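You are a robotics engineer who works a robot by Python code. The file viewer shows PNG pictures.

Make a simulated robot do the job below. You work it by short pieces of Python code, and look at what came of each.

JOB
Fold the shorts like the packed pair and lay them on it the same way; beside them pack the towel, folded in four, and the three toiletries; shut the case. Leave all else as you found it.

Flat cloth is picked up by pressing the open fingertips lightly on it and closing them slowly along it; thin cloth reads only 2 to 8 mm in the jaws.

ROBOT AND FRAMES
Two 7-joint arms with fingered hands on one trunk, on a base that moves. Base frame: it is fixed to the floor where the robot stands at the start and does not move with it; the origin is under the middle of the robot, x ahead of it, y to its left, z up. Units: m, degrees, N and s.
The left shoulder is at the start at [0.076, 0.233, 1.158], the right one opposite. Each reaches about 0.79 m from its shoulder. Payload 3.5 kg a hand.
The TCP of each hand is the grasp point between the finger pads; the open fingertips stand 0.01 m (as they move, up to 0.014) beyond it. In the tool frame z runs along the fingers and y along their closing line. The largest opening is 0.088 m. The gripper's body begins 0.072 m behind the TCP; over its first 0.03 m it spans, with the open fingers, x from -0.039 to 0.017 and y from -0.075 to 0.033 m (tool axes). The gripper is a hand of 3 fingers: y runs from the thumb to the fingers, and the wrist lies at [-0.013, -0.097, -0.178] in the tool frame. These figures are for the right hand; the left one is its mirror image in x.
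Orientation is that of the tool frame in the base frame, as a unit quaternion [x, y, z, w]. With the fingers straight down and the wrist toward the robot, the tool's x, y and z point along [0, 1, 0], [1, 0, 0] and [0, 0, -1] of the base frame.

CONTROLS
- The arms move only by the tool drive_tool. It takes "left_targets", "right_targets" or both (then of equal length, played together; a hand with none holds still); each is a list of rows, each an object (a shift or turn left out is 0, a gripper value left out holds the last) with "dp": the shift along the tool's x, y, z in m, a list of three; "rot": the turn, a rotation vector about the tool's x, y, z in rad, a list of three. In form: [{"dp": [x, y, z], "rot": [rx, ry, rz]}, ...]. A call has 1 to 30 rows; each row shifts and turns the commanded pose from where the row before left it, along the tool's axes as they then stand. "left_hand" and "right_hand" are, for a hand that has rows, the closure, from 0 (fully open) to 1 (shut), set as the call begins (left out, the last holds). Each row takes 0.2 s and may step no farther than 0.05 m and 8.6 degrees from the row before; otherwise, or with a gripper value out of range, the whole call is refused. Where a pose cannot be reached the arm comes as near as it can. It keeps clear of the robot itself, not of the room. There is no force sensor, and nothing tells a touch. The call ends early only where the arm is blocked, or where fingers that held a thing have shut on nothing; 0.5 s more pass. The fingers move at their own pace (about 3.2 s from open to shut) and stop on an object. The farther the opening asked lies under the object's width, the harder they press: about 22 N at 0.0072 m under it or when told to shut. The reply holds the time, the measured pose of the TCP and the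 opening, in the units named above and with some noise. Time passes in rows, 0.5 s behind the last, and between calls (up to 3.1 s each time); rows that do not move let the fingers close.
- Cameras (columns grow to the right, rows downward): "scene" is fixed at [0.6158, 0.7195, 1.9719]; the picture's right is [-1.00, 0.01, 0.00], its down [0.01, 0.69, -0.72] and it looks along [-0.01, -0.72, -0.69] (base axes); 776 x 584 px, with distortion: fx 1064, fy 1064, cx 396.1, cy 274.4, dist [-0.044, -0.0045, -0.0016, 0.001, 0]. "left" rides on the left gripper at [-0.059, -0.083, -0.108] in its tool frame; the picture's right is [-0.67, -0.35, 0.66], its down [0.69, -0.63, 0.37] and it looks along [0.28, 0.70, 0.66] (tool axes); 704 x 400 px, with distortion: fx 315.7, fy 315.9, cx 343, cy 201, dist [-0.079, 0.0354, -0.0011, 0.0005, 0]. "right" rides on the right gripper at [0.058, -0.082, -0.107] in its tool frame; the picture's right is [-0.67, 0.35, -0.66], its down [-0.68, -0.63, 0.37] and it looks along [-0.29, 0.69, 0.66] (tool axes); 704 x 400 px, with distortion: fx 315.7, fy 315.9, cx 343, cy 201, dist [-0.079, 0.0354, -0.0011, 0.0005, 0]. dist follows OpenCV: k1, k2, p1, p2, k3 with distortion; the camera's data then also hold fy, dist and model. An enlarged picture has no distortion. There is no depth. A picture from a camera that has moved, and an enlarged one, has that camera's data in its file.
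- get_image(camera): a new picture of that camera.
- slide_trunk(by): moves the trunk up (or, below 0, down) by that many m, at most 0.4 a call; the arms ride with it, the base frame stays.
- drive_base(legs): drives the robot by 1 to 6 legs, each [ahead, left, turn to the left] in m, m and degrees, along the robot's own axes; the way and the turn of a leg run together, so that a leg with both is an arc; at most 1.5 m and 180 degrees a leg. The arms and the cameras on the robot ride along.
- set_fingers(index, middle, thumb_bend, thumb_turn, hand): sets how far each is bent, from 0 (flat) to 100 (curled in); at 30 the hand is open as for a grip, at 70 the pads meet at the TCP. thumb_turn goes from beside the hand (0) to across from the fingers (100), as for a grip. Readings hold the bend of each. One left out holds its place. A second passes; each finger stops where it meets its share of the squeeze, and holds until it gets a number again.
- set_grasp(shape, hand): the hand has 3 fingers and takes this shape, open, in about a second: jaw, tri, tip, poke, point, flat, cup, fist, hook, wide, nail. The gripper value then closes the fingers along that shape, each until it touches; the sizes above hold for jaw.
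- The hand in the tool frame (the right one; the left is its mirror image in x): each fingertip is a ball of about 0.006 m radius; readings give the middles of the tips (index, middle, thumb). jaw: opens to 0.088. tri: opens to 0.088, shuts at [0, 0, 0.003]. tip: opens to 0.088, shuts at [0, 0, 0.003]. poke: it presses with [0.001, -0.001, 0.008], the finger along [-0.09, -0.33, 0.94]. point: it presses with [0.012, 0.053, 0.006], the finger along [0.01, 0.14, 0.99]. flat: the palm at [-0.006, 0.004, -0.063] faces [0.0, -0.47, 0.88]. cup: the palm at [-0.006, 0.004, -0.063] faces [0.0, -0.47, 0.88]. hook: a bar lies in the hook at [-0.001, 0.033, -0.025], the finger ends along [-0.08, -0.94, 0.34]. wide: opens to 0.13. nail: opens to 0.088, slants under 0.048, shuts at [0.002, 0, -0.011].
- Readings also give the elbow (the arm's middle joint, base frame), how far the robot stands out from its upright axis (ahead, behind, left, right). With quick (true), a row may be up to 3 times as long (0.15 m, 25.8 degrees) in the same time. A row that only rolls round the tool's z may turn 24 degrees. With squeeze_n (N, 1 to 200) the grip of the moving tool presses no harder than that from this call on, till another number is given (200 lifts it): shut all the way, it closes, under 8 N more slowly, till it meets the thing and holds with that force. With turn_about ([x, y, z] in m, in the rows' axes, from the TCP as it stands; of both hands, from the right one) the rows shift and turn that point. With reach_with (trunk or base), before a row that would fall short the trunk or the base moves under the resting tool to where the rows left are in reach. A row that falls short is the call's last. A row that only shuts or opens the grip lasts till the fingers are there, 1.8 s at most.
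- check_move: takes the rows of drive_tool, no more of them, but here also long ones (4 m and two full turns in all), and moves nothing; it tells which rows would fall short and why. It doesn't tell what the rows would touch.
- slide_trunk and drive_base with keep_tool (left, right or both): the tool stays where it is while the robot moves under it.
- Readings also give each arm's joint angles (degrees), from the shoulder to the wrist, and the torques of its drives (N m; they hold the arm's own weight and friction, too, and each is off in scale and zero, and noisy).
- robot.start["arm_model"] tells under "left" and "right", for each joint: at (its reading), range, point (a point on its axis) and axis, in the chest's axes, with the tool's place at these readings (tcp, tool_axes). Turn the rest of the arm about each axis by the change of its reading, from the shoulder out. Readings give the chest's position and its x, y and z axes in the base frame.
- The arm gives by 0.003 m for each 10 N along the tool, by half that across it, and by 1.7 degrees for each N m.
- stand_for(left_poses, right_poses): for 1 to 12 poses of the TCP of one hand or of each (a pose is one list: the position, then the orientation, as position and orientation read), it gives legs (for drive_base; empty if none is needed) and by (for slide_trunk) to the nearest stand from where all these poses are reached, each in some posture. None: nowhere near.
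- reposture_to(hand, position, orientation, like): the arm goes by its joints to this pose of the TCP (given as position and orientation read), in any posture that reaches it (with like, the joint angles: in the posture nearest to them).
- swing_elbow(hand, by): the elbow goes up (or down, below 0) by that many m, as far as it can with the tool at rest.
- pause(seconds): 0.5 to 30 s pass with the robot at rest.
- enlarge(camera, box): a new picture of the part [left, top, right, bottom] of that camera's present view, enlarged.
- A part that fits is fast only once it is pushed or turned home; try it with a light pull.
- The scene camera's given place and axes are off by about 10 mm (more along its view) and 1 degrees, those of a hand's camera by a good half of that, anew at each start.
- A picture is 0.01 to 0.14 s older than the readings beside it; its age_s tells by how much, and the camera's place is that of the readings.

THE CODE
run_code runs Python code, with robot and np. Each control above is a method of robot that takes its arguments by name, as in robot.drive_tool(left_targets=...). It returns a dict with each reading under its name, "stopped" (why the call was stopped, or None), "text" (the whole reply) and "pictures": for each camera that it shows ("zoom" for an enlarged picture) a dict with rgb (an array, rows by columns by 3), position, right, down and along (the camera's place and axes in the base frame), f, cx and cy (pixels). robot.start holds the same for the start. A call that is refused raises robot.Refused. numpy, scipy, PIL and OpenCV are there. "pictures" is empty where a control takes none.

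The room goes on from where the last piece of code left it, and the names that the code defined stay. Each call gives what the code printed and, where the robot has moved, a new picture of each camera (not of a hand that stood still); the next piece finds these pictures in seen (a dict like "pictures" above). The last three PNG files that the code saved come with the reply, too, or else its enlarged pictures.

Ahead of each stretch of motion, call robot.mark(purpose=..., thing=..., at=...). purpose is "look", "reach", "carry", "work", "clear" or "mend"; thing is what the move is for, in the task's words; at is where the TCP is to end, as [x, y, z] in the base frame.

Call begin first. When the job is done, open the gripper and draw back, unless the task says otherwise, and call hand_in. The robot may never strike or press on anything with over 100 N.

Request:
begin()

```text
The code runs in /workdir/runs/start0.
t: 0.0
left_position: [0.531, 0.0969, 1.1545]
left_orientation: [0.706, 0.708, -0.002, -0.001]
left_finger_gap: 0.0877
left_shape: jaw
left_bend: [30.0, 30.0, 30.0, 97.0]
left_fingertips: [[-0.0055, 0.0491, 0.0013], [0.009, 0.05, 0.0028], [-0.0001, -0.0501, 0.0009]]
left_joint angles: [103.3, 53.9, -57.1, 101.9, 112.4, -117.5, 107.5]
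left_joint torques: [12.63, 3.64, 5.85, -0.74, -0.4, -0.01, -0.11]
left_elbow: [0.336, 0.365, 1.239]
right_position: [0.329, -0.2376, 1.257]
right_orientation: [0.707, 0.707, -0.001, -0.001]
right_finger_gap: 0.0877
right_shape: jaw
right_bend: [30.0, 30.0, 30.0, 97.0]
right_fingertips: [[0.0048, 0.0491, 0.0012], [-0.0093, 0.0504, 0.0034], [-0.0002, -0.051, 0.0014]]
right_joint angles: [155.8, 98.0, -90.2, 127.8, -106.1, 114.8, -155.9]
right_joint torques: [4.65, -4.94, 3.13, -3.9, -0.23, -0.22, -0.03]
right_elbow: [0.121, -0.488, 1.319]
trunk travel left (down, up): [-0.22, 0.235]
robot x, y, heading: [0.0028, 0.0031, 0.1]
stands out: [0.6, 0.23, 0.43, 0.56]
chest position: [0.0172, -0.0007, 1.1425]
chest axes: [[0.9889, 0.0001, -0.1488], [0.0, 1.0, 0.0006], [0.1488, -0.0006, 0.9889]]
at 0 s; pictures: scene, right, left
```

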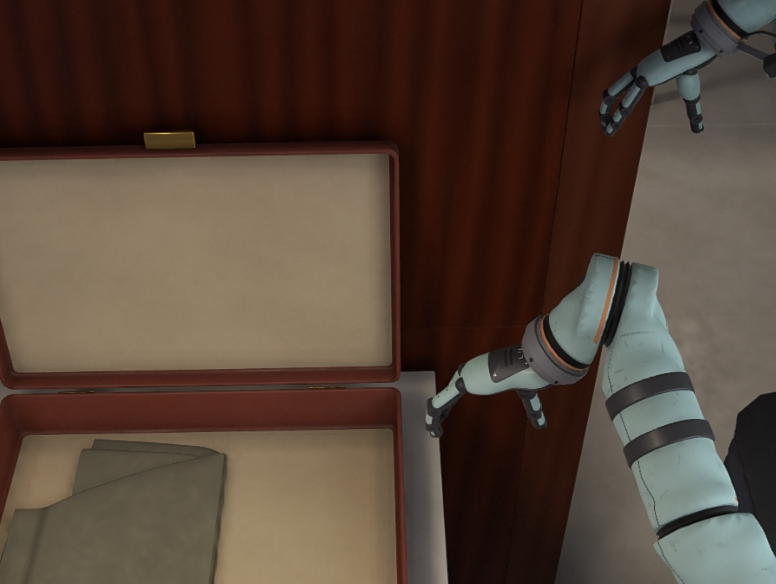

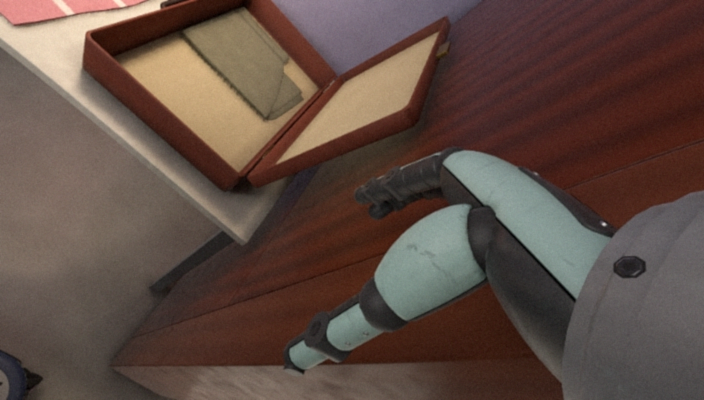

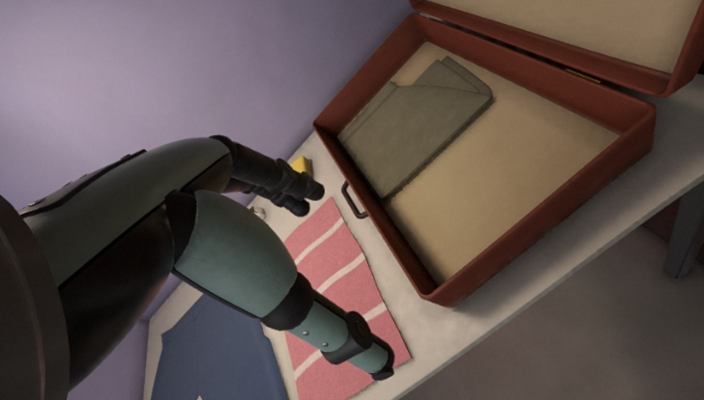

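```python
import json
print(robot.start.keys())
for k,v in robot.start.items():
    if k not in ('pictures','text'): print(k, v)
for k,p in robot.start['pictures'].items():
    print(k,{a:(b if a!='rgb' else b.shape) for a,b in p.items()})
print([m for m in dir(robot) if not m.startswith('_')])
```

```text
dict_keys(['stopped', 'text', 't', 'left_position', 'left_orientation', 'left_finger_gap', 'left_shape', 'left_bend', 'left_fingertips', 'left_joint angles', 'left_joint torques', 'left_elbow', 'right_position', 'right_orientation', 'right_finger_gap', 'right_shape', 'right_bend', 'right_fingertips', 'right_joint angles', 'right_joint torques', 'right_elbow', 'trunk travel left (down, up)', 'robot x, y, heading', 'stands out', 'chest position', 'chest axes', 'pictures', 'arm_model'])
stopped None
t 0.0
left_position [0.531, 0.0969, 1.1545]
left_orientation [0.706, 0.708, -0.002, -0.001]
left_finger_gap 0.0877
left_shape jaw
left_bend [30.0, 30.0, 30.0, 97.0]
left_fingertips [[-0.0055, 0.0491, 0.0013], [0.009, 0.05, 0.0028], [-0.0001, -0.0501, 0.0009]]
left_joint angles [103.3, 53.9, -57.1, 101.9, 112.4, -117.5, 107.5]
left_joint torques [12.63, 3.64, 5.85, -0.74, -0.4, -0.01, -0.11]
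left_elbow [0.336, 0.365, 1.239]
right_position [0.329, -0.2376, 1.257]
right_orientation [0.707, 0.707, -0.001, -0.001]
right_finger_gap 0.0877
right_shape jaw
right_bend [30.0, 30.0, 30.0, 97.0]
right_fingertips [[0.0048, 0.0491, 0.0012], [-0.0093, 0.0504, 0.0034], [-0.0002, -0.051, 0.0014]]
right_joint angles [155.8, 98.0, -90.2, 127.8, -106.1, 114.8, -155.9]
right_joint torques [4.65, -4.94, 3.13, -3.9, -0.23, -0.22, -0.03]
right_elbow [0.121, -0.488, 1.319]
trunk travel left (down, up) [-0.22, 0.235]
robot x, y, heading [0.0028, 0.0031, 0.1]
stands out [0.6, 0.23, 0.43, 0.56]
chest position [0.0172, -0.0007, 1.1425]
chest axes [[0.9889, 0.0001, -0.1488], [0.0, 1.0, 0.0006], [0.1488, -0.0006, 0.9889]]
arm_model {'left': {'at': [103.33, 53.89, -57.09, 101.92, 112.36, -117.49, 107.52], 'range': [[-66.0, 170.0], [-23.0, 147.0], [-147.0, 147.0], [2.0, 144.0], [-164.0, 164.0], [-164.0, 164.0], [-172.0, 172.0]], 'point': [[0.0367, 0.1737, 0.0007], [0.056, 0.2339, 0.0242], [0.1264, 0.2805, 0.0563], [0.3011, 0.3653, 0.1432], [0.343, 0.2906, 0.1864], [0.3805, 0.1114, 0.2517], [0.4197, 0.1113, 0.2132]], 'axis': [[0.0007, -0.9555, -0.2949], [-0.2331, -0.287, 0.9291], [-0.7792, -0.5165, -0.355], [0.5118, -0.1975, -0.8361], [-0.1929, 0.9219, -0.3359], [-0.9355, 0.2593, -0.2399], [-0.7138, 0.0017, 0.7004]], 'slides': [False, False, False, False, False, False, False], 'tcp': [0.5027, 0.0983, 0.0903], 'tool_axes': [[-0.0007, 1.0, -0.0031], [0.9889, 0.0011, 0.1486], [0.1486, -0.003, -0.9889]]}, 'right': {'at': [155.76, 98.05, -90.23, 127.78, -106.1, 114.76, -155.94], 'range': [[-66.0, 170.0], [-23.0, 147.0], [-147.0, 147.0], [2.0, 144.0], [-164.0, 164.0], [-164.0, 164.0], [-172.0, 172.0]], 'point': [[0.0367, -0.1723, 0.001], [0.0448, -0.2284, 0.0374], [0.0505, -0.3097, 0.0763], [0.0758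, -0.4874, 0.1906], [0.1103, -0.4199, 0.2494], [0.1652, -0.2486, 0.3229], [0.2044, -0.2486, 0.2844]], 'axis': [[-0.0009, -0.9552, 0.2961], [0.9129, -0.1217, -0.3897], [0.064, -0.9002, 0.4309], [-0.9112, 0.1234, 0.393], [0.2824, 0.8816, 0.3781], [0.1106, 0.7904, -0.6026], [0.714, -0.0009, -0.7002]], 'slides': [False, False, False, False, False, False, False], 'tcp': [0.2875, -0.236, 0.1615], 'tool_axes': [[0.0009, 1.0, -0.0004], [0.9889, -0.0008, 0.1489], [0.1489, -0.0005, -0.9889]]}}
scene {'position': array([0.6158, 0.7195, 1.9719]), 'right': array([-1.    ,  0.0077,  0.    ]), 'down': array([ 0.0053,  0.6928, -0.7211]), 'along': array([-0.0056, -0.7211, -0.6928]), 'f': 1064.0, 'cx': 396.1, 'cy': 274.4, 'fy': 1064.0, 'dist': array([-0.044 , -0.0045, -0.0016,  0.001 ,  0.    ]), 'model': 'radial', 'age_s': 0.104, 'rgb': (584, 776, 3)}
right {'position': array([ 0.2471, -0.1794,  1.3636]), 'right': array([ 0.3492, -0.6701,  0.6551]), 'down': array([-0.6307, -0.6851, -0.3645]), 'along': array([ 0.693 , -0.286 , -0.6618]), 'f': 315.7, 'cx': 343.0, 'cy': 201.0, 'fy': 315.9, 'dist': array([-0.079 ,  0.0354, -0.0011,  0.0005,  0.    ]), 'model': 'radial', 'age_s': 0.041, 'rgb': (400, 704, 3)}
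left {'position': array([0.4478, 0.0381, 1.2623]), 'right': array([-0.3494, -0.6718, -0.6531]), 'down': array([-0.6309,  0.6841, -0.3661]), 'along': array([ 0.6928,  0.2841, -0.6629]), 'f': 315.7, 'cx': 343.0, 'cy': 201.0, 'fy': 315.9, 'dist': array([-0.079 ,  0.0354, -0.0011,  0.0005,  0.    ]), 'model': 'radial', 'age_s': 0.033, 'rgb': (400, 704, 3)}
['Refused', 'start']
at 0 s; pictures: none, as the robot has not moved
```

```python
import cv2
from PIL import Image, ImageDraw
from scipy.spatial.transform import Rotation as Rot, Slerp
np.set_printoptions(precision=4, suppress=True, linewidth=160)
def K(p): return np.array([[p['f'],0,p['cx']],[0,p.get('fy',p['f']),p['cy']],[0,0,1.]])
def D(p): 
    d=p.get('dist',None)
    return np.zeros(5) if d is None else np.array(d,float)
def RC(p): return np.array([p['right'],p['down'],p['along']],float)
def ray(p,u,v):
    n=cv2.undistortPointsIter(np.array([[[u,v]]],float),K(p),D(p),None,None,(cv2.TERM_CRITERIA_COUNT|cv2.TERM_CRITERIA_EPS,50,1e-9))[0,0]
    d=RC(p).T@np.array([n[0],n[1],1.]); return d/np.linalg.norm(d)
def onz(p,u,v,z):
    d=ray(p,u,v); o=np.array(p['position']); return o+d*(z-o[2])/d[2]
def proj(p,P):
    P=np.atleast_2d(np.array(P,float)); c=(P-np.array(p['position']))@RC(p).T
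    x=c[:,0]/c[:,2]; y=c[:,1]/c[:,2]; k1,k2,p1,p2,k3=D(p); r2=x*x+y*y
    f=1+k1*r2+k2*r2*r2+k3*r2**3
    xd=x*f+2*p1*x*y+p2*(r2+2*x*x); yd=y*f+p1*(r2+2*y*y)+2*p2*x*y
    out=np.stack([xd*p['f']+p['cx'],yd*p.get('fy',p['f'])+p['cy']],1)
    out[(c[:,2]<=0.01)|(r2>3)]=-1e4
    return out
def tri(*obs):
    A=np.zeros((3,3));b=np.zeros(3);L=[]
    for p,u,v in obs:
        d=ray(p,u,v);o=np.array(p['position']);M=np.eye(3)-np.outer(d,d);A+=M;b+=M@o;L.append((M,o))
    X=np.linalg.solve(A,b); return X,[round(float(np.linalg.norm(M@(X-o))),4) for M,o in L]
def ortho(p,z,xr,yr,res=0.001,grid=0.05,name=None,gain=1.0):
    # picture: up = +x, left = +y
    xs=np.arange(xr[1],xr[0],-res); ys=np.arange(yr[1],yr[0],-res)
    X,Y=np.meshgrid(xs,ys,indexing='ij'); P=np.stack([X.ravel(),Y.ravel(),np.full(X.size,z)],1)
    uv=proj(p,P).reshape(len(xs),len(ys),2).astype(np.float32)
    im=cv2.remap(np.ascontiguousarray(p['rgb']),uv[...,0],uv[...,1],cv2.INTER_CUBIC)
    im=np.clip(im.astype(float)*gain,0,255).astype(np.uint8)
    raw=im.copy()
    if grid:
        ov=im.copy()
        for gx in np.arange(np.ceil(xr[0]/grid)*grid,xr[1],grid):
            r=int(round((xr[1]-gx)/res)); cv2.line(ov,(0,r),(im.shape[1],r),(0,255,255),1)
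        for gy in np.arange(np.ceil(yr[0]/grid)*grid,yr[1],grid):
            c=int(round((yr[1]-gy)/res)); cv2.line(ov,(c,0),(c,im.shape[0]),(0,255,255),1)
        im=cv2.addWeighted(ov,0.25,im,0.75,0)
        for gx in np.arange(np.ceil(xr[0]/grid)*grid,xr[1],grid):
            r=int(round((xr[1]-gx)/res)); cv2.putText(im,'%.2f'%gx,(2,r-2),cv2.FONT_HERSHEY_SIMPLEX,0.38,(255,255,0),1,cv2.LINE_AA)
        for gy in np.arange(np.ceil(yr[0]/grid)*grid,yr[1],grid):
            c=int(round((yr[1]-gy)/res)); cv2.putText(im,'%.2f'%gy,(c+2,12),cv2.FONT_HERSHEY_SIMPLEX,0.38,(255,255,0),1,cv2.LINE_AA)
    if name: Image.fromarray(im).save(name)
    return im
def save(p,name,s=2,box=None,gain=1.0):
    im=p['rgb'] if isinstance(p,dict) else p
    if box: im=im[box[1]:box[3],box[0]:box[2]]
    im=cv2.resize(np.ascontiguousarray(im),None,fx=s,fy=s,interpolation=cv2.INTER_CUBIC)
    Image.fromarray(np.clip(im*float(gain),0,255).astype(np.uint8)).save(name)
S0=robot.start['pictures']
save(S0['left'],'l.png',2,gain=1.3); save(S0['right'],'r.png',2,gain=1.3); save(S0['scene'],'s.png',1.6,gain=1.3)
```

```text
at 0 s; pictures: l.png, r.png, s.png
```

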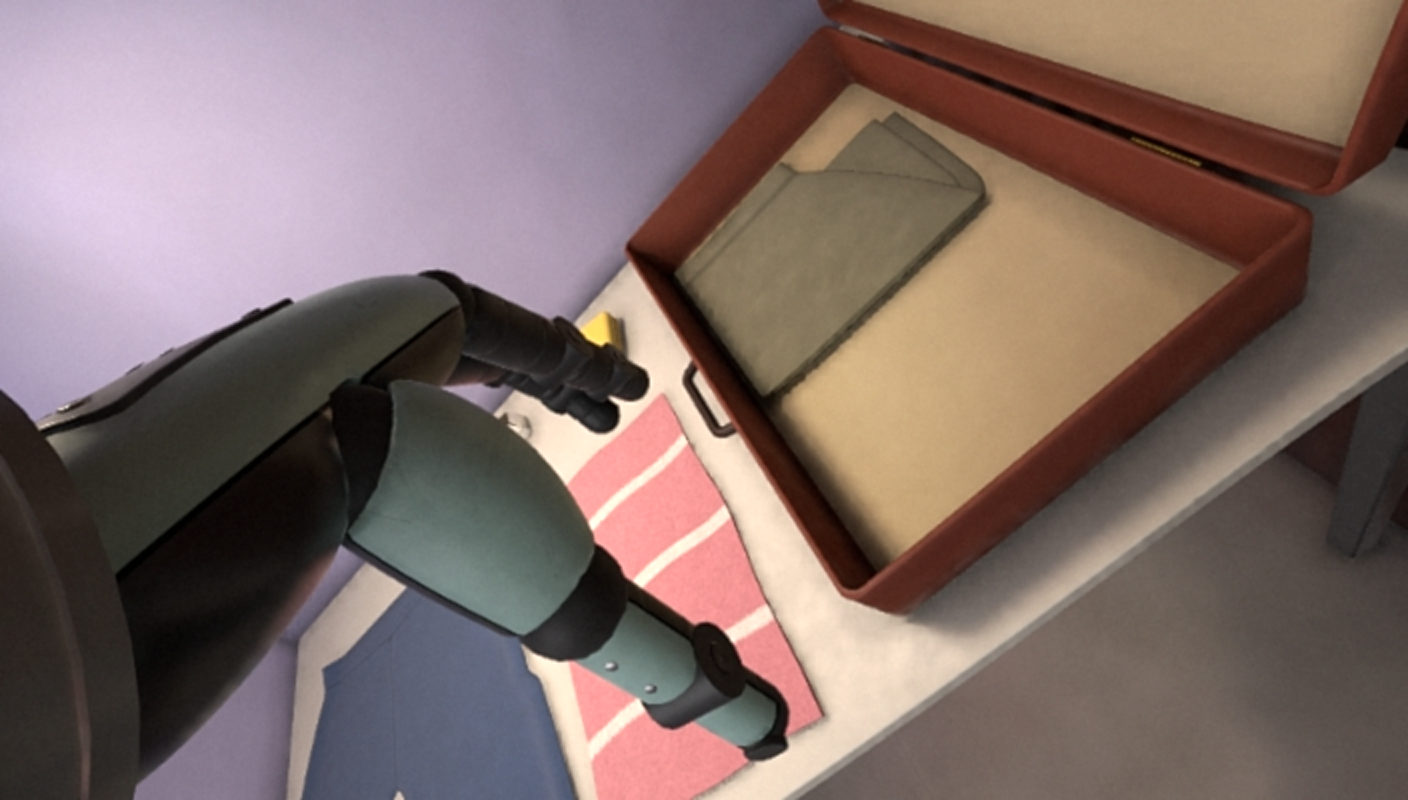

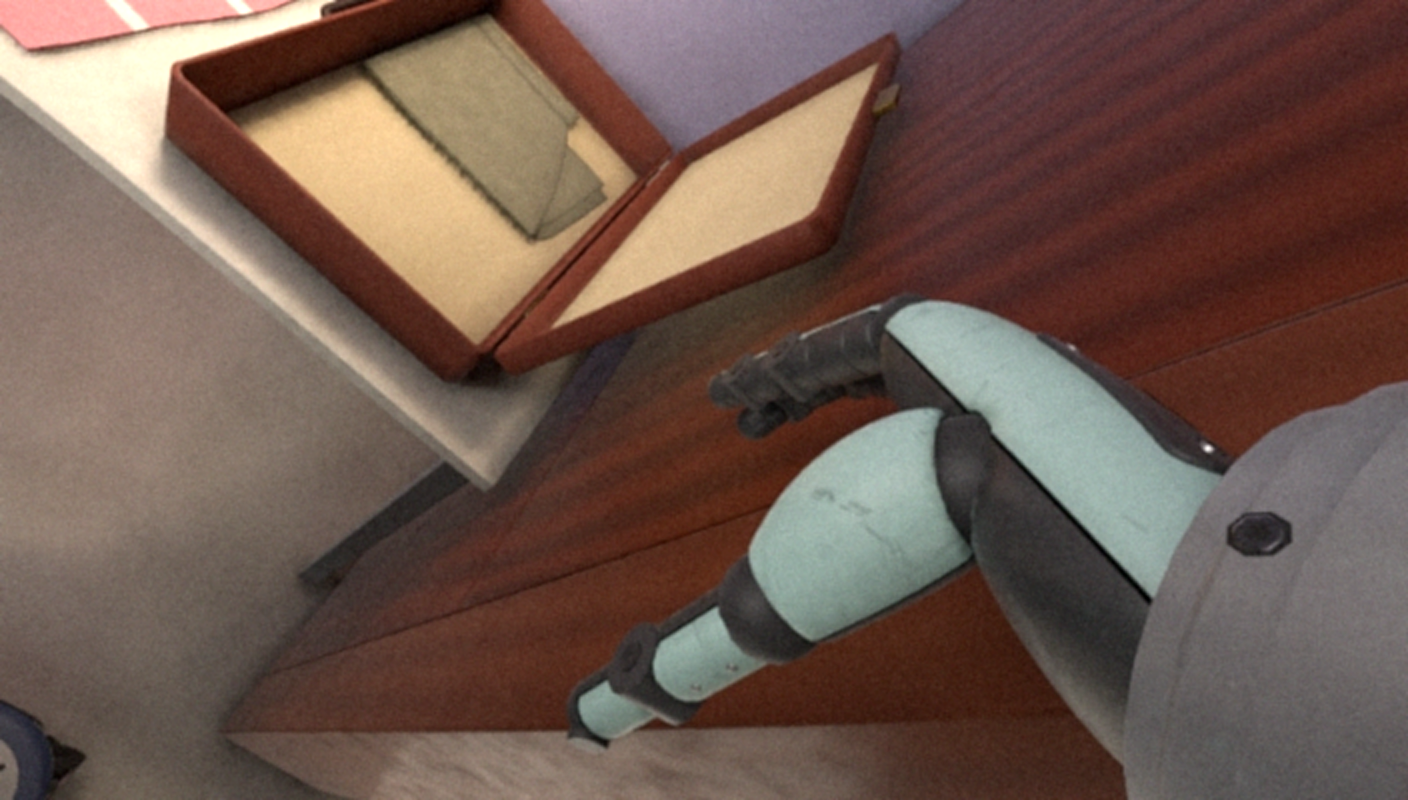

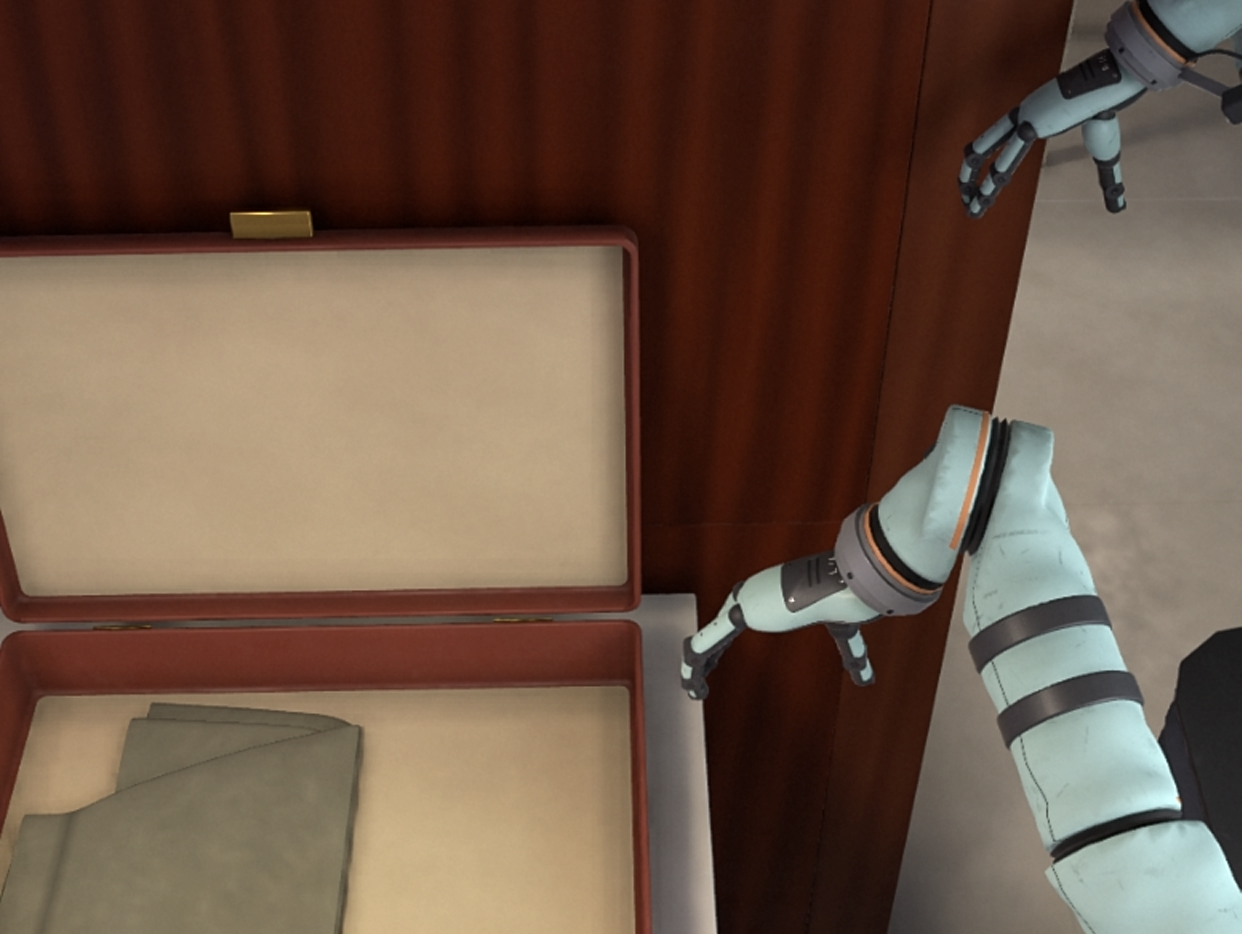

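```python
L,Rr,Sc=S0['left'],S0['right'],S0['scene']
def l(u,v): return (L,u/2,v/2)
def r(u,v): return (Rr,u/2,v/2)
def s(u,v): return (Sc,u/1.6,v/1.6)
print('towel near right corner',tri(l(823,717),r(28,49)))
print('case rim near left',tri(l(847,594),r(178,66)))
print('case bottom near left',tri(l(908,612),r(166,136)))
print('case rim near right',tri(l(1305,212),r(478,350),s(636,624)))
print('case rim far right',tri(l(826,28),r(672,152)))
print('table corner',tri(r(487,485),s(695,594)))
print('packed fold corner',tri(l(985,192),r(535,238),s(361,726)))
print('packed hem corner',tri(l(895,112),r(607,198),s(151,703)))
print('packed waist corner',tri(l(781,163),r(572,128),s(22,815)))
print('packed fold corner 2',tri(l(765,397),r(362,64)))
print('lid top near',tri(r(822,225),s(634,233)))
print('latch',tri(r(888,98),s(272,224)))
print('floor near right',tri(l(1240,270),r(478,345),s(630,686)))
```

```text
towel near right corner (array([0.6106, 0.2861, 0.7327]), [0.0115, 0.0115])
case rim near left (array([0.649 , 0.1853, 0.8122]), [0.0088, 0.0088])
case bottom near left (array([0.6371, 0.1756, 0.7332]), [0.0077, 0.0077])
case rim near right (array([ 0.6101, -0.1757,  0.8816]), [0.0199, 0.0087, 0.0139])
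case rim far right (array([ 1.2005, -0.1761,  0.8205]), [0.0028, 0.0028])
table corner (array([ 0.5499, -0.2806,  0.8131]), [0.0047, 0.0047])
packed fold corner (array([ 0.8373, -0.1267,  0.8137]), [0.0204, 0.0109, 0.0112])
packed hem corner (array([ 1.0173, -0.1532,  0.8035]), [0.0202, 0.0076, 0.0158])
packed waist corner (array([ 1.1002, -0.0426,  0.7971]), [0.0217, 0.017, 0.0182])
packed fold corner 2 (array([0.9329, 0.1814, 0.7142]), [0.0016, 0.0016])
lid top near (array([ 0.6062, -0.2744,  1.2133]), [0.0089, 0.0089])
latch (array([ 0.8708, -0.2781,  1.2208]), [0.0085, 0.0085])
floor near right (array([ 0.6261, -0.158 ,  0.8418]), [0.0247, 0.024, 0.014])
at 0 s; pictures: none, as the robot has not moved
```

```python
z=robot.enlarge(camera='scene',box=[0,400,260,584])['pictures']['zoom']
print({a:(b if a!='rgb' else b.shape) for a,b in z.items()})
Zs=z
save(z,'z1.png',1.3,gain=1.5)
z=robot.enlarge(camera='left',box=[320,40,520,210])['pictures']['zoom']
print({a:(b if a!='rgb' else b.shape) for a,b in z.items()})
Zl=z
save(z,'z2.png',1.5,gain=1.5)
ortho(L,0.74,(0.45,1.4),(-0.35,1.5),res=0.0013,grid=0.1,name='o.png',gain=1.3);
```

```text
{'position': array([0.6158, 0.7195, 1.9719]), 'right': array([-1.    ,  0.0077,  0.    ]), 'down': array([ 0.0053,  0.6928, -0.7211]), 'along': array([-0.0056, -0.7211, -0.6928]), 'f': 3118.9, 'cx': 1175.8, 'cy': -344.1, 'age_s': 0.104, 'rgb': (584, 776, 3)}
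{'position': array([0.4478, 0.0381, 1.2623]), 'right': array([-0.3494, -0.6718, -0.6531]), 'down': array([-0.6309,  0.6841, -0.3661]), 'along': array([ 0.6928,  0.2841, -0.6629]), 'f': 713.8, 'cx': 171.6, 'cy': 375.7, 'age_s': 0.033, 'rgb': (397, 704, 3)}
at 0 s; pictures: z1.png, z2.png, o.png
```

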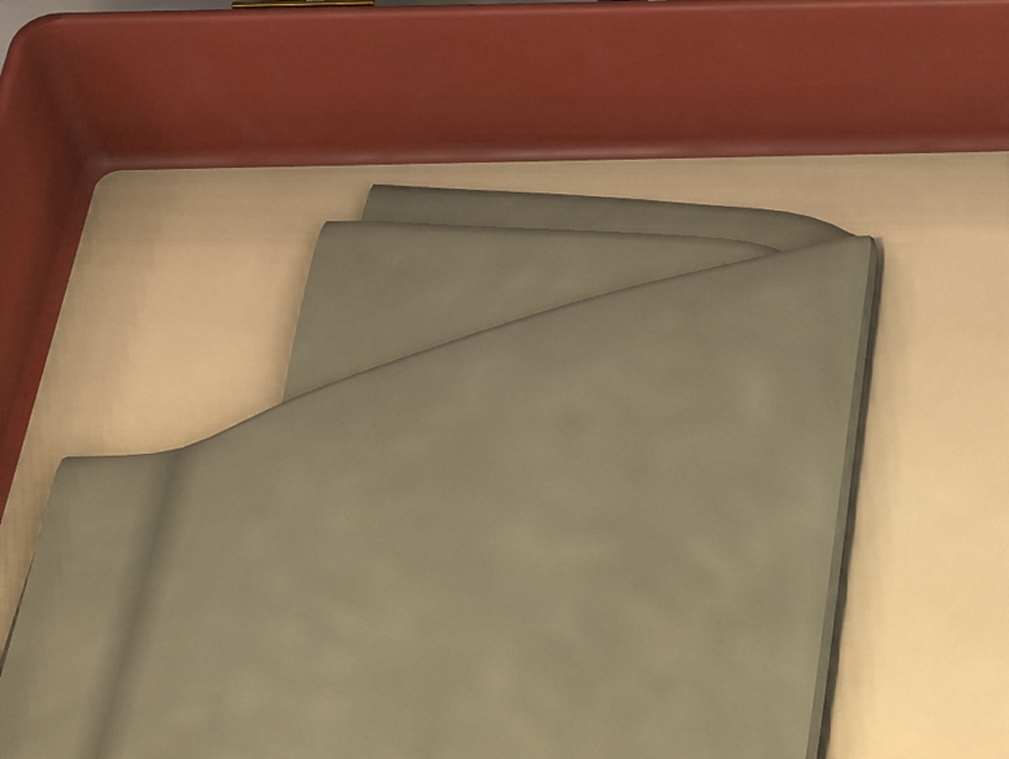

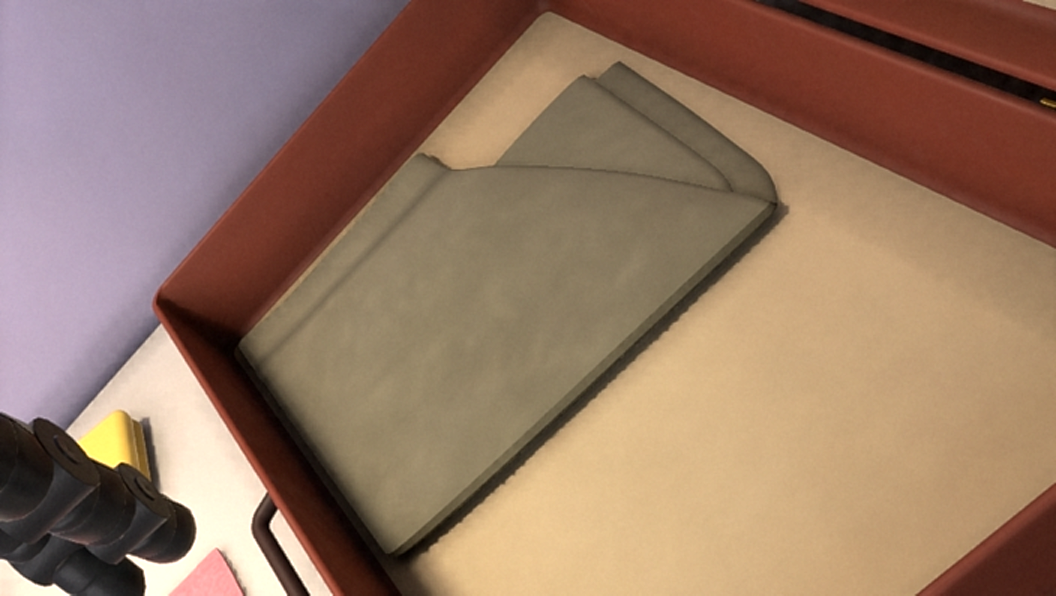

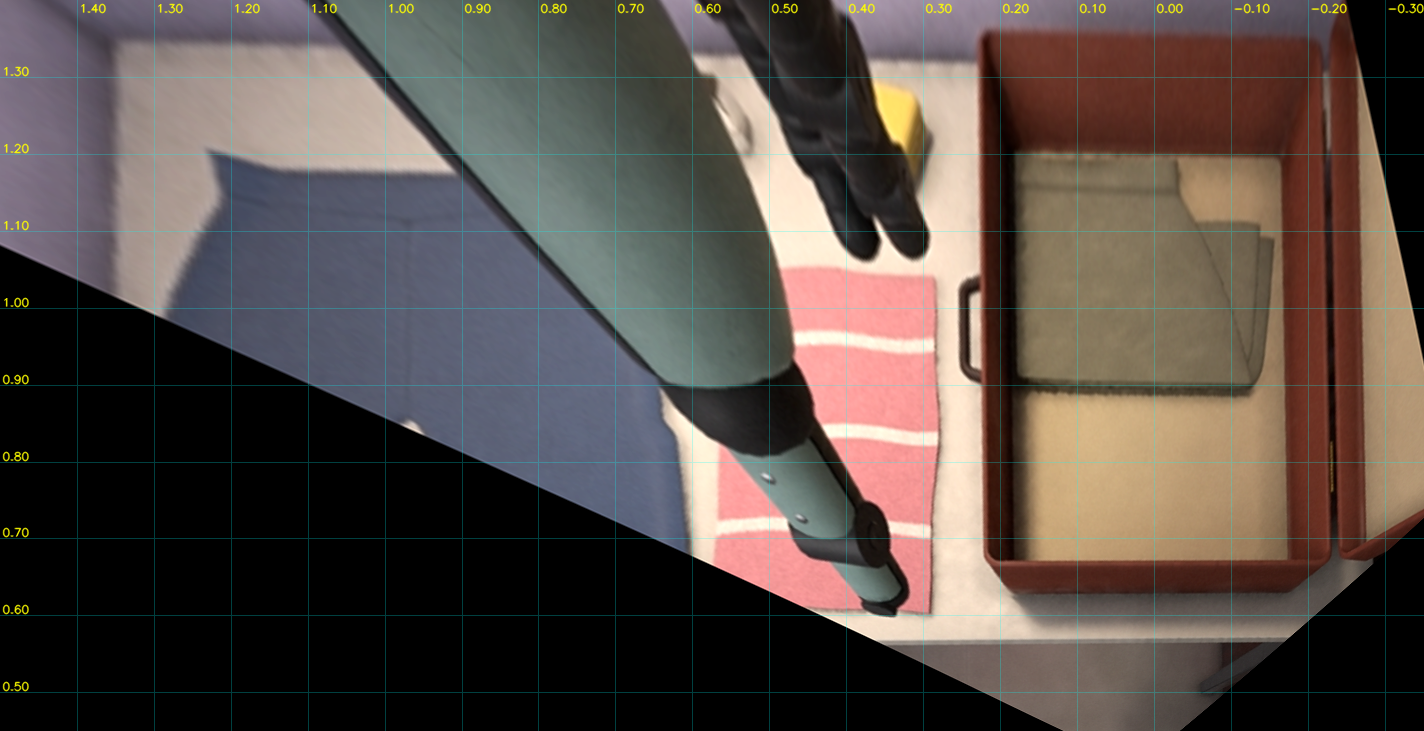

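```python
print('wardrobe floor corner',onz(Rr,228/2,735/2,0))
print('wardrobe side floor', onz(Rr,320/2,600/2,0))
print('wardrobe front floor', onz(Rr,370/2,799/2,0))
print('table leg foot R',onz(Rr,305/2,580/2,0), 'L', onz(L,1350/2,555/2,0))
print('base wheel',onz(Rr,80/2,760/2,0.1))
dn=[0.7071,0.7071,0,0]
for P in [[1.19,1.2,0.74],[1.19,0.75,0.74],[0.7,1.3,0.74],[1.19,0.1,0.76],[0.9,0.1,0.76],[1.22,0.33,0.76]]:
    for h in ('left_poses','right_poses'):
        try:
            o=robot.stand_for(**{h:[P+dn]}); print(P,h,o['text'].replace('\n',' | '))
        except Exception as e: print(P,h,e)
```

```text
wardrobe floor corner [ 0.3267 -0.3354  0.    ]
wardrobe side floor [ 0.573 -0.304  0.   ]
wardrobe front floor [ 0.3541 -0.6024  0.    ]
table leg foot R [ 0.5856 -0.2585  0.    ] L [ 0.5752 -0.2013  0.    ]
base wheel [ 0.2201 -0.1957  0.1   ]
[1.19, 1.2, 0.74] left_poses legs: [[0.45, 0.9, 0.0], [0.0, 0.0, -15.0]] | by: -0.1
[1.19, 1.2, 0.74] right_poses legs: None | by: None
[1.19, 0.75, 0.74] left_poses legs: [[0.45, 0.45, 0.0], [0.0, 0.0, -30.0]] | by: -0.1
[1.19, 0.75, 0.74] right_poses legs: [[0.45, 0.75, 0.0], [0.0, 0.0, 30.0]] | by: -0.1
[0.7, 1.3, 0.74] left_poses legs: [[0.3, 0.675, 0.0]] | by: -0.1
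[0.7, 1.3, 0.74] right_poses legs: [[0.15, 0.825, 0.0], [0.0, 0.0, 60.0]] | by: -0.2
[1.19, 0.1, 0.76] left_poses legs: [[0.45, 0.15, 0.0], [0.0, 0.0, -30.0]] | by: -0.1
[1.19, 0.1, 0.76] right_poses legs: [[0.45, 0.3, 0.0], [0.0, 0.0, 30.0]] | by: -0.1
[0.9, 0.1, 0.76] left_poses legs: [[0.225, -0.075, 0.0]] | by: -0.1
[0.9, 0.1, 0.76] right_poses legs: [[0.3, 0.075, 0.0]] | by: -0.1
[1.22, 0.33, 0.76] left_poses legs: [[0.45, 0.15, 0.0], [0.0, 0.0, -30.0]] | by: -0.1
[1.22, 0.33, 0.76] right_poses legs: [[0.45, 0.45, 0.0], [0.0, 0.0, 30.0]] | by: -0.1
at 0 s; pictures: scene
```

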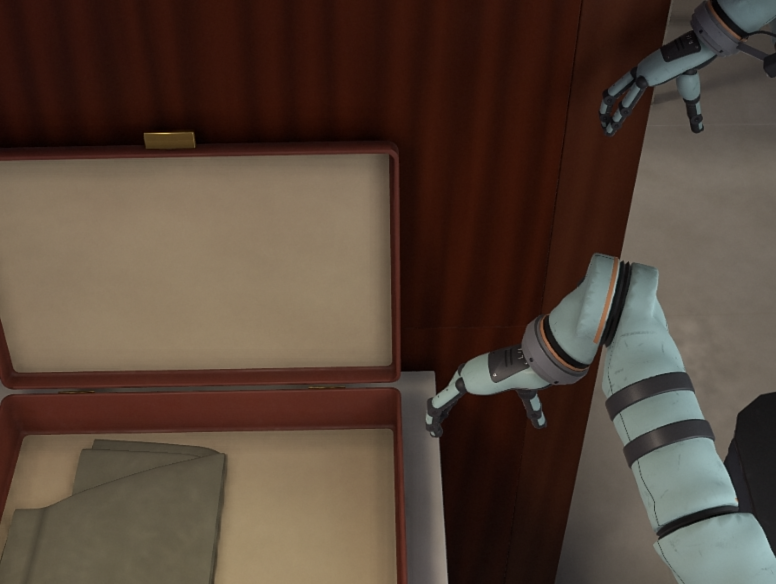

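```python
from scipy.optimize import least_squares
AM=robot.start['arm_model']
def rod(a,t):
    x,y,z=a; Kx=np.array([[0,-z,y],[z,0,-x],[-y,x,0]]); return np.eye(3)+np.sin(t)*Kx+(1-np.cos(t))*Kx@Kx
ARM={}
for h in ('left','right'):
    m=AM[h]; ax=np.array(m['axis']); ax/=np.linalg.norm(ax,axis=1)[:,None]
    U,_,Vt=np.linalg.svd(np.array(m['tool_axes']).T)
    ARM[h]=dict(at=np.radians(m['at']),pt=np.array(m['point']),ax=ax,tcp=np.array(m['tcp']),R=U@Vt,rng=np.radians(m['range']))
def fk(h,q,chest=None,jac=False):
    a=ARM[h]; R=np.eye(3); t=np.zeros(3)
    if chest is not None: t=np.array(chest[0],float); R=np.array(chest[1],float).T
    pts=[];axs=[]
    for i in range(7):
        p=R@a['pt'][i]+t; w=R@a['ax'][i]; pts.append(p); axs.append(w)
        Ri=rod(a['ax'][i],q[i]-a['at'][i]); ti=a['pt'][i]-Ri@a['pt'][i]
        t=R@ti+t; R=R@Ri
    P=R@a['tcp']+t; Rt=R@a['R']; pts=np.array(pts); axs=np.array(axs)
    if jac:
        J=np.vstack([np.cross(axs,P-pts).T,axs.T]); return P,Rt,pts,J
    return P,Rt,pts
def ik(h,P,Rt,chest,q0,it=60,marg=3):
    q=np.array(q0,float); lo=ARM[h]['rng'][:,0]+np.radians(marg); hi=ARM[h]['rng'][:,1]-np.radians(marg)
    W=np.array([1,1,1,.3,.3,.3])
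    for k in range(it):
        p,R,pts,J=fk(h,q,chest,True)
        e=np.r_[P-p,Rot.from_matrix(Rt@R.T).as_rotvec()]*W
        if np.linalg.norm(e)<2e-4: break
        Jw=J*W[:,None]; free=np.ones(7,bool)
        for _ in range(3):
            Jf=Jw*free; dq=Jf.T@np.linalg.solve(Jf@Jf.T+(1e-4+0.02*e@e)*np.eye(6),e)
            bad=((q<=lo+1e-6)&(dq<0))|((q>=hi-1e-6)&(dq>0))
            if not (bad&free).any(): break
            free&=~bad
        n=np.abs(dq).max()
        if n>0.25: dq*=0.25/n
        q=np.clip(q+dq,lo,hi)
    p,R,pts=fk(h,q,chest)
    return q,np.linalg.norm(P-p),np.degrees(np.linalg.norm(Rot.from_matrix(Rt@R.T).as_rotvec())),pts
st=robot.start
ch=(st['chest position'],st['chest axes'])
for h in ARM:
    P,R,pts=fk(h,np.radians(st[h+'_joint angles']),ch); print(h,P,st[h+'_position'],'\n',pts)
def Rtool(yaw=0,pitch=0,roll=0):
    # yaw: heading of tool y (thumb->fingers) about base z; pitch>0: fingers lean ahead (along the heading); roll>0: fingers lean to the left
    R0=np.array([[0,1,0],[1,0,0],[0,0,-1.]]).T
    return Rot.from_euler('z',yaw,degrees=True).as_matrix()@Rot.from_euler('x',roll,degrees=True).as_matrix()@Rot.from_euler('y',-pitch,degrees=True).as_matrix()@R0
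print(Rtool(0,20,0))
for P in [[1.19,1.2,0.74],[1.19,0.75,0.74]]:
  for pit in (0,15,30):
    for yaw in (0,30,60):
        q=Rot.from_matrix(Rtool(yaw,pit)).as_quat().tolist()
        print(P,pit,yaw,robot.stand_for(left_poses=[P+q])['text'].replace('\n',' | '), '  R:',robot.stand_for(right_poses=[P+q])['text'].replace('\n',' | '))
```

```text
left [0.5278 0.0978 1.1567] [0.531, 0.0969, 1.1545] 
 [[0.0536 0.173  1.1378]
 [0.0762 0.2332 1.1582]
 [0.1506 0.2798 1.1795]
 [0.3363 0.3646 1.2394]
 [0.3842 0.2899 1.2758]
 [0.4312 0.1107 1.3347]
 [0.4641 0.1107 1.2907]]
right [ 0.3253 -0.2365  1.2594] [0.329, -0.2376, 1.257] 
 [[ 0.0536 -0.173   1.1379]
 [ 0.0671 -0.2291  1.1727]
 [ 0.0785 -0.3104  1.2103]
 [ 0.1206 -0.4881  1.3196]
 [ 0.1633 -0.4205  1.3727]
 [ 0.2283 -0.2491  1.4372]
 [ 0.2614 -0.2491  1.3933]]
[[ 0.      0.9397  0.342 ]
 [ 1.      0.      0.    ]
 [ 0.      0.342  -0.9397]]
[1.19, 1.2, 0.74] 0 0 legs: [[0.45, 0.9, 0.0], [0.0, 0.0, -15.0]] | by: -0.1   R: legs: None | by: None
[1.19, 1.2, 0.74] 0 30 legs: [[0.45, 0.9, 0.0], [0.0, 0.0, -15.0]] | by: -0.1   R: legs: None | by: None
[1.19, 1.2, 0.74] 0 60 legs: [[0.45, 0.9, 0.0], [0.0, 0.0, -15.0]] | by: -0.1   R: legs: None | by: None
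[1.19, 1.2, 0.74] 15 0 legs: [[0.45, 0.9, 0.0], [0.0, 0.0, -15.0]] | by: -0.1   R: legs: [[0.375, 0.825, 0.0], [0.0, 0.0, 90.0]] | by: -0.1
[1.19, 1.2, 0.74] 15 30 legs: [[0.45, 0.825, 0.0], [0.0, 0.0, -15.0]] | by: -0.1   R: legs: [[0.375, 0.825, 0.0], [0.0, 0.0, 90.0]] | by: -0.1
[1.19, 1.2, 0.74] 15 60 legs: [[0.45, 0.825, 0.0], [0.0, 0.0, -15.0]] | by: -0.1   R: legs: None | by: None
[1.19, 1.2, 0.74] 30 0 legs: [[0.45, 0.825, 0.0], [0.0, 0.0, -15.0]] | by: -0.1   R: legs: [[0.375, 0.825, 0.0], [0.0, 0.0, 90.0]] | by: -0.1
[1.19, 1.2, 0.74] 30 30 legs: [[0.45, 0.825, 0.0], [0.0, 0.0, -15.0]] | by: -0.1   R: legs: [[0.3, 0.825, 0.0], [0.0, 0.0, 60.0]] | by: -0.2
[1.19, 1.2, 0.74] 30 60 legs: [[0.45, 0.825, 0.0], [0.0, 0.0, -15.0]] | by: -0.1   R: legs: None | by: None
[1.19, 0.75, 0.74] 0 0 legs: [[0.45, 0.45, 0.0], [0.0, 0.0, -30.0]] | by: -0.1   R: legs: [[0.45, 0.75, 0.0], [0.0, 0.0, 30.0]] | by: -0.1
[1.19, 0.75, 0.74] 0 30 legs: [[0.45, 0.45, 0.0], [0.0, 0.0, -30.0]] | by: -0.1   R: legs: [[0.45, 0.75, 0.0], [0.0, 0.0, 30.0]] | by: -0.1
[1.19, 0.75, 0.74] 0 60 legs: [[0.45, 0.525, 0.0], [0.0, 0.0, -30.0]] | by: -0.1   R: legs: [[0.45, 0.75, 0.0], [0.0, 0.0, 30.0]] | by: -0.1
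[1.19, 0.75, 0.74] 15 0 legs: [[0.45, 0.45, 0.0], [0.0, 0.0, -15.0]] | by: -0.1   R: legs: [[0.45, 0.675, 0.0], [0.0, 0.0, 30.0]] | by: -0.1
[1.19, 0.75, 0.74] 15 30 legs: [[0.45, 0.45, 0.0], [0.0, 0.0, -15.0]] | by: -0.1   R: legs: [[0.45, 0.675, 0.0], [0.0, 0.0, 30.0]] | by: -0.1
[1.19, 0.75, 0.74] 15 60 legs: [[0.45, 0.45, 0.0], [0.0, 0.0, -30.0]] | by: -0.1   R: legs: [[0.45, 0.75, 0.0], [0.0, 0.0, 30.0]] | by: -0.1
[1.19, 0.75, 0.74] 30 0 legs: [[0.45, 0.375, 0.0], [0.0, 0.0, -15.0]] | by: -0.1   R: legs: [[0.45, 0.675, 0.0], [0.0, 0.0, 30.0]] | by: -0.1
[1.19, 0.75, 0.74] 30 30 legs: [[0.45, 0.375, 0.0], [0.0, 0.0, -15.0]] | by: -0.1   R: legs: [[0.45, 0.6, 0.0], [0.0, 0.0, 30.0]] | by: -0.1
[1.19, 0.75, 0.74] 30 60 legs: [[0.45, 0.375, 0.0], [0.0, 0.0, -30.0]] | by: -0.1   R: legs: [[0.45, 0.675, 0.0], [0.0, 0.0, 30.0]] | by: -0.1
at 0 s; pictures: scene
```

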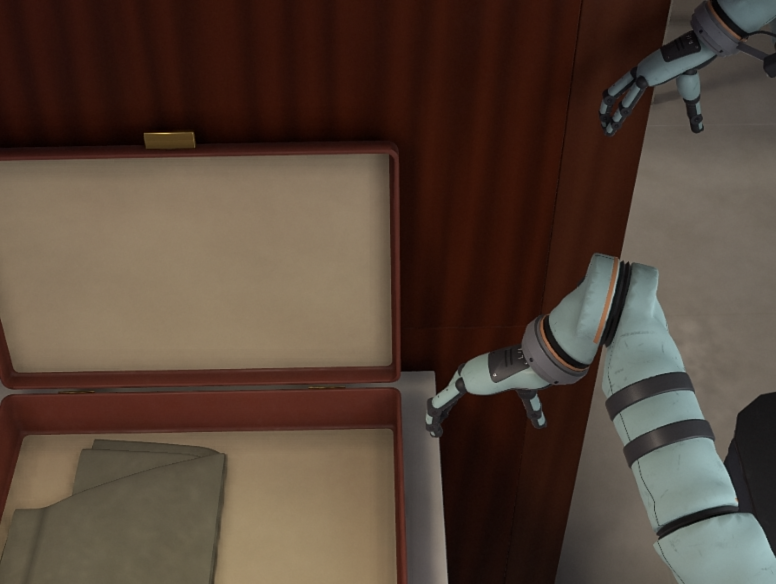

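```python
LOG=[]
def keep(o,tag):
    d=dict(tag=tag,state={k:v for k,v in o.items() if k not in('pictures','text')},pics=o.get('pictures',{}))
    LOG.append(d); return d
def brief(o,keys=('t','stopped','left_position','left_orientation','left_finger_gap','left_joint angles','left_elbow','right_position','right_orientation','right_finger_gap','right_joint angles','right_elbow','robot x, y, heading','stands out','chest position','trunk travel left (down, up)')):
    for k in keys:
        if k in o: print(k,o[k])
robot.mark(purpose='reach',thing='shorts',at=[0.63,0.6,1.15])
o=robot.drive_base(legs=[[0.10,0.50,0]])
print(o['text']); print(o['pictures'].keys())
ST=o
```

```text
t: 3.5
left_position: [0.6298, 0.5978, 1.1543]
left_orientation: [0.706, 0.708, -0.002, -0.001]
left_finger_gap: 0.0877
left_shape: jaw
left_bend: [30.0, 30.0, 30.0, 97.0]
left_fingertips: [[-0.0055, 0.0491, 0.0013], [0.009, 0.05, 0.0028], [-0.0001, -0.0501, 0.0009]]
left_joint angles: [103.4, 53.8, -57.1, 101.8, 112.4, -117.5, 107.5]
left_joint torques: [12.97, 3.46, 5.7, -0.82, -0.35, -0.02, -0.06]
left_elbow: [0.434, 0.864, 1.24]
right_position: [0.4285, 0.2633, 1.2569]
right_orientation: [0.706, 0.708, -0.001, -0.001]
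right_finger_gap: 0.0877
right_shape: jaw
right_bend: [30.0, 30.0, 30.0, 97.0]
right_fingertips: [[0.0048, 0.0491, 0.0012], [-0.0093, 0.0504, 0.0034], [-0.0002, -0.051, 0.0014]]
right_joint angles: [155.7, 98.0, -90.2, 127.8, -106.0, 114.8, -155.9]
right_joint torques: [5.1, -4.87, 3.15, -3.85, -0.24, -0.15, -0.04]
right_elbow: [0.221, 0.011, 1.319]
trunk travel left (down, up): [-0.22, 0.235]
robot x, y, heading: [0.1007, 0.499, 0.2]
stands out: [0.6, 0.25, 0.43, 0.56]
chest position: [0.1163, 0.4991, 1.1425]
chest axes: [[0.9888, 0.0025, -0.1489], [-0.0026, 1.0, -0.0002], [0.1489, 0.0006, 0.9888]]
dict_keys([])
at 3 s; pictures: scene, right, left
```

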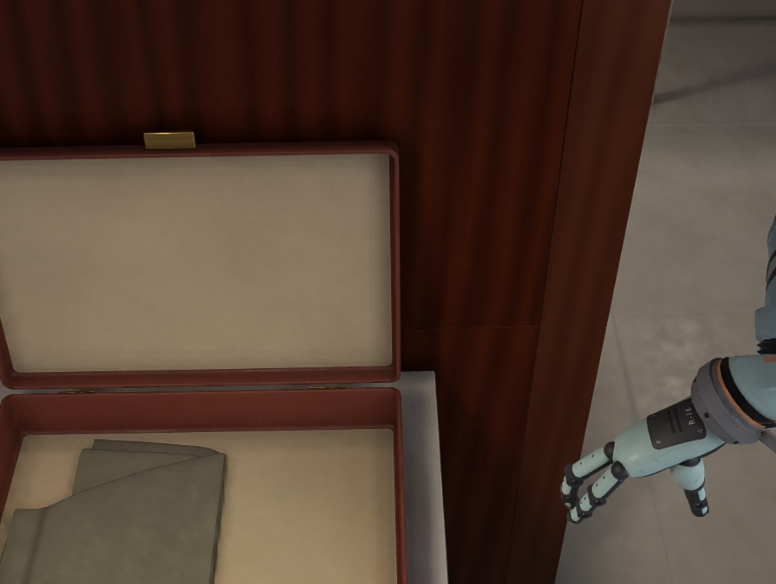

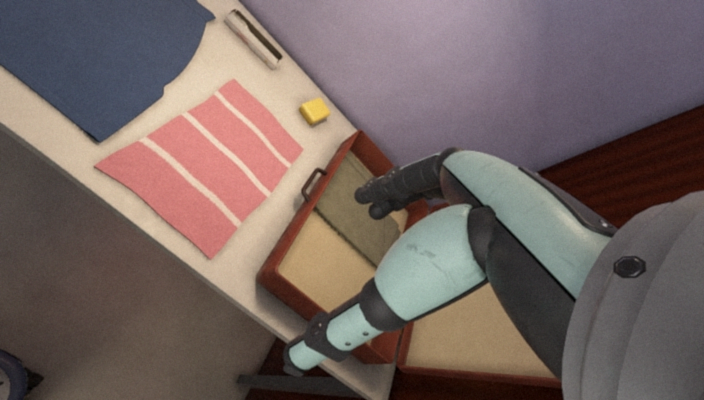

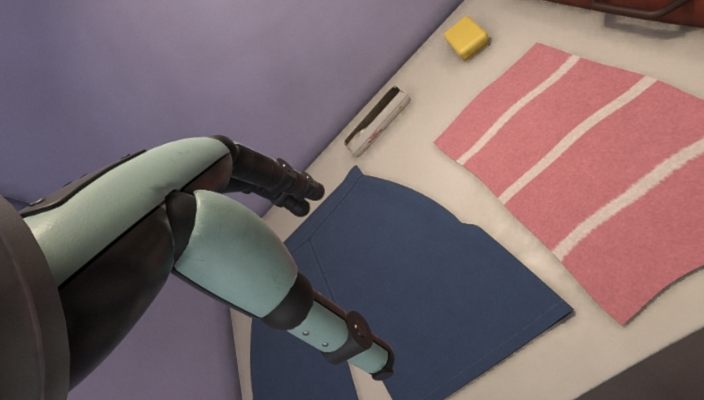

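```python
S1=dict(seen)
Z1={}
Z1['lt']=robot.enlarge(camera='left',box=[320,0,520,170])['pictures']['zoom']
Z1['rt']=robot.enlarge(camera='right',box=[190,0,360,140])['pictures']['zoom']
save(Z1['lt'],'z1.png',2); save(Z1['rt'],'z2.png',2)
a=ortho(S1['left'],0.74,(0.5,1.4),(-0.1,1.5),res=0.0015,grid=0.1,gain=1.3)
b=ortho(S1['right'],0.74,(0.5,1.4),(-0.1,1.5),res=0.0015,grid=0.1,gain=1.3)
Image.fromarray(np.vstack([a,b])).save('o.png')
```

```text
at 3 s; pictures: z1.png, z2.png, o.png
```

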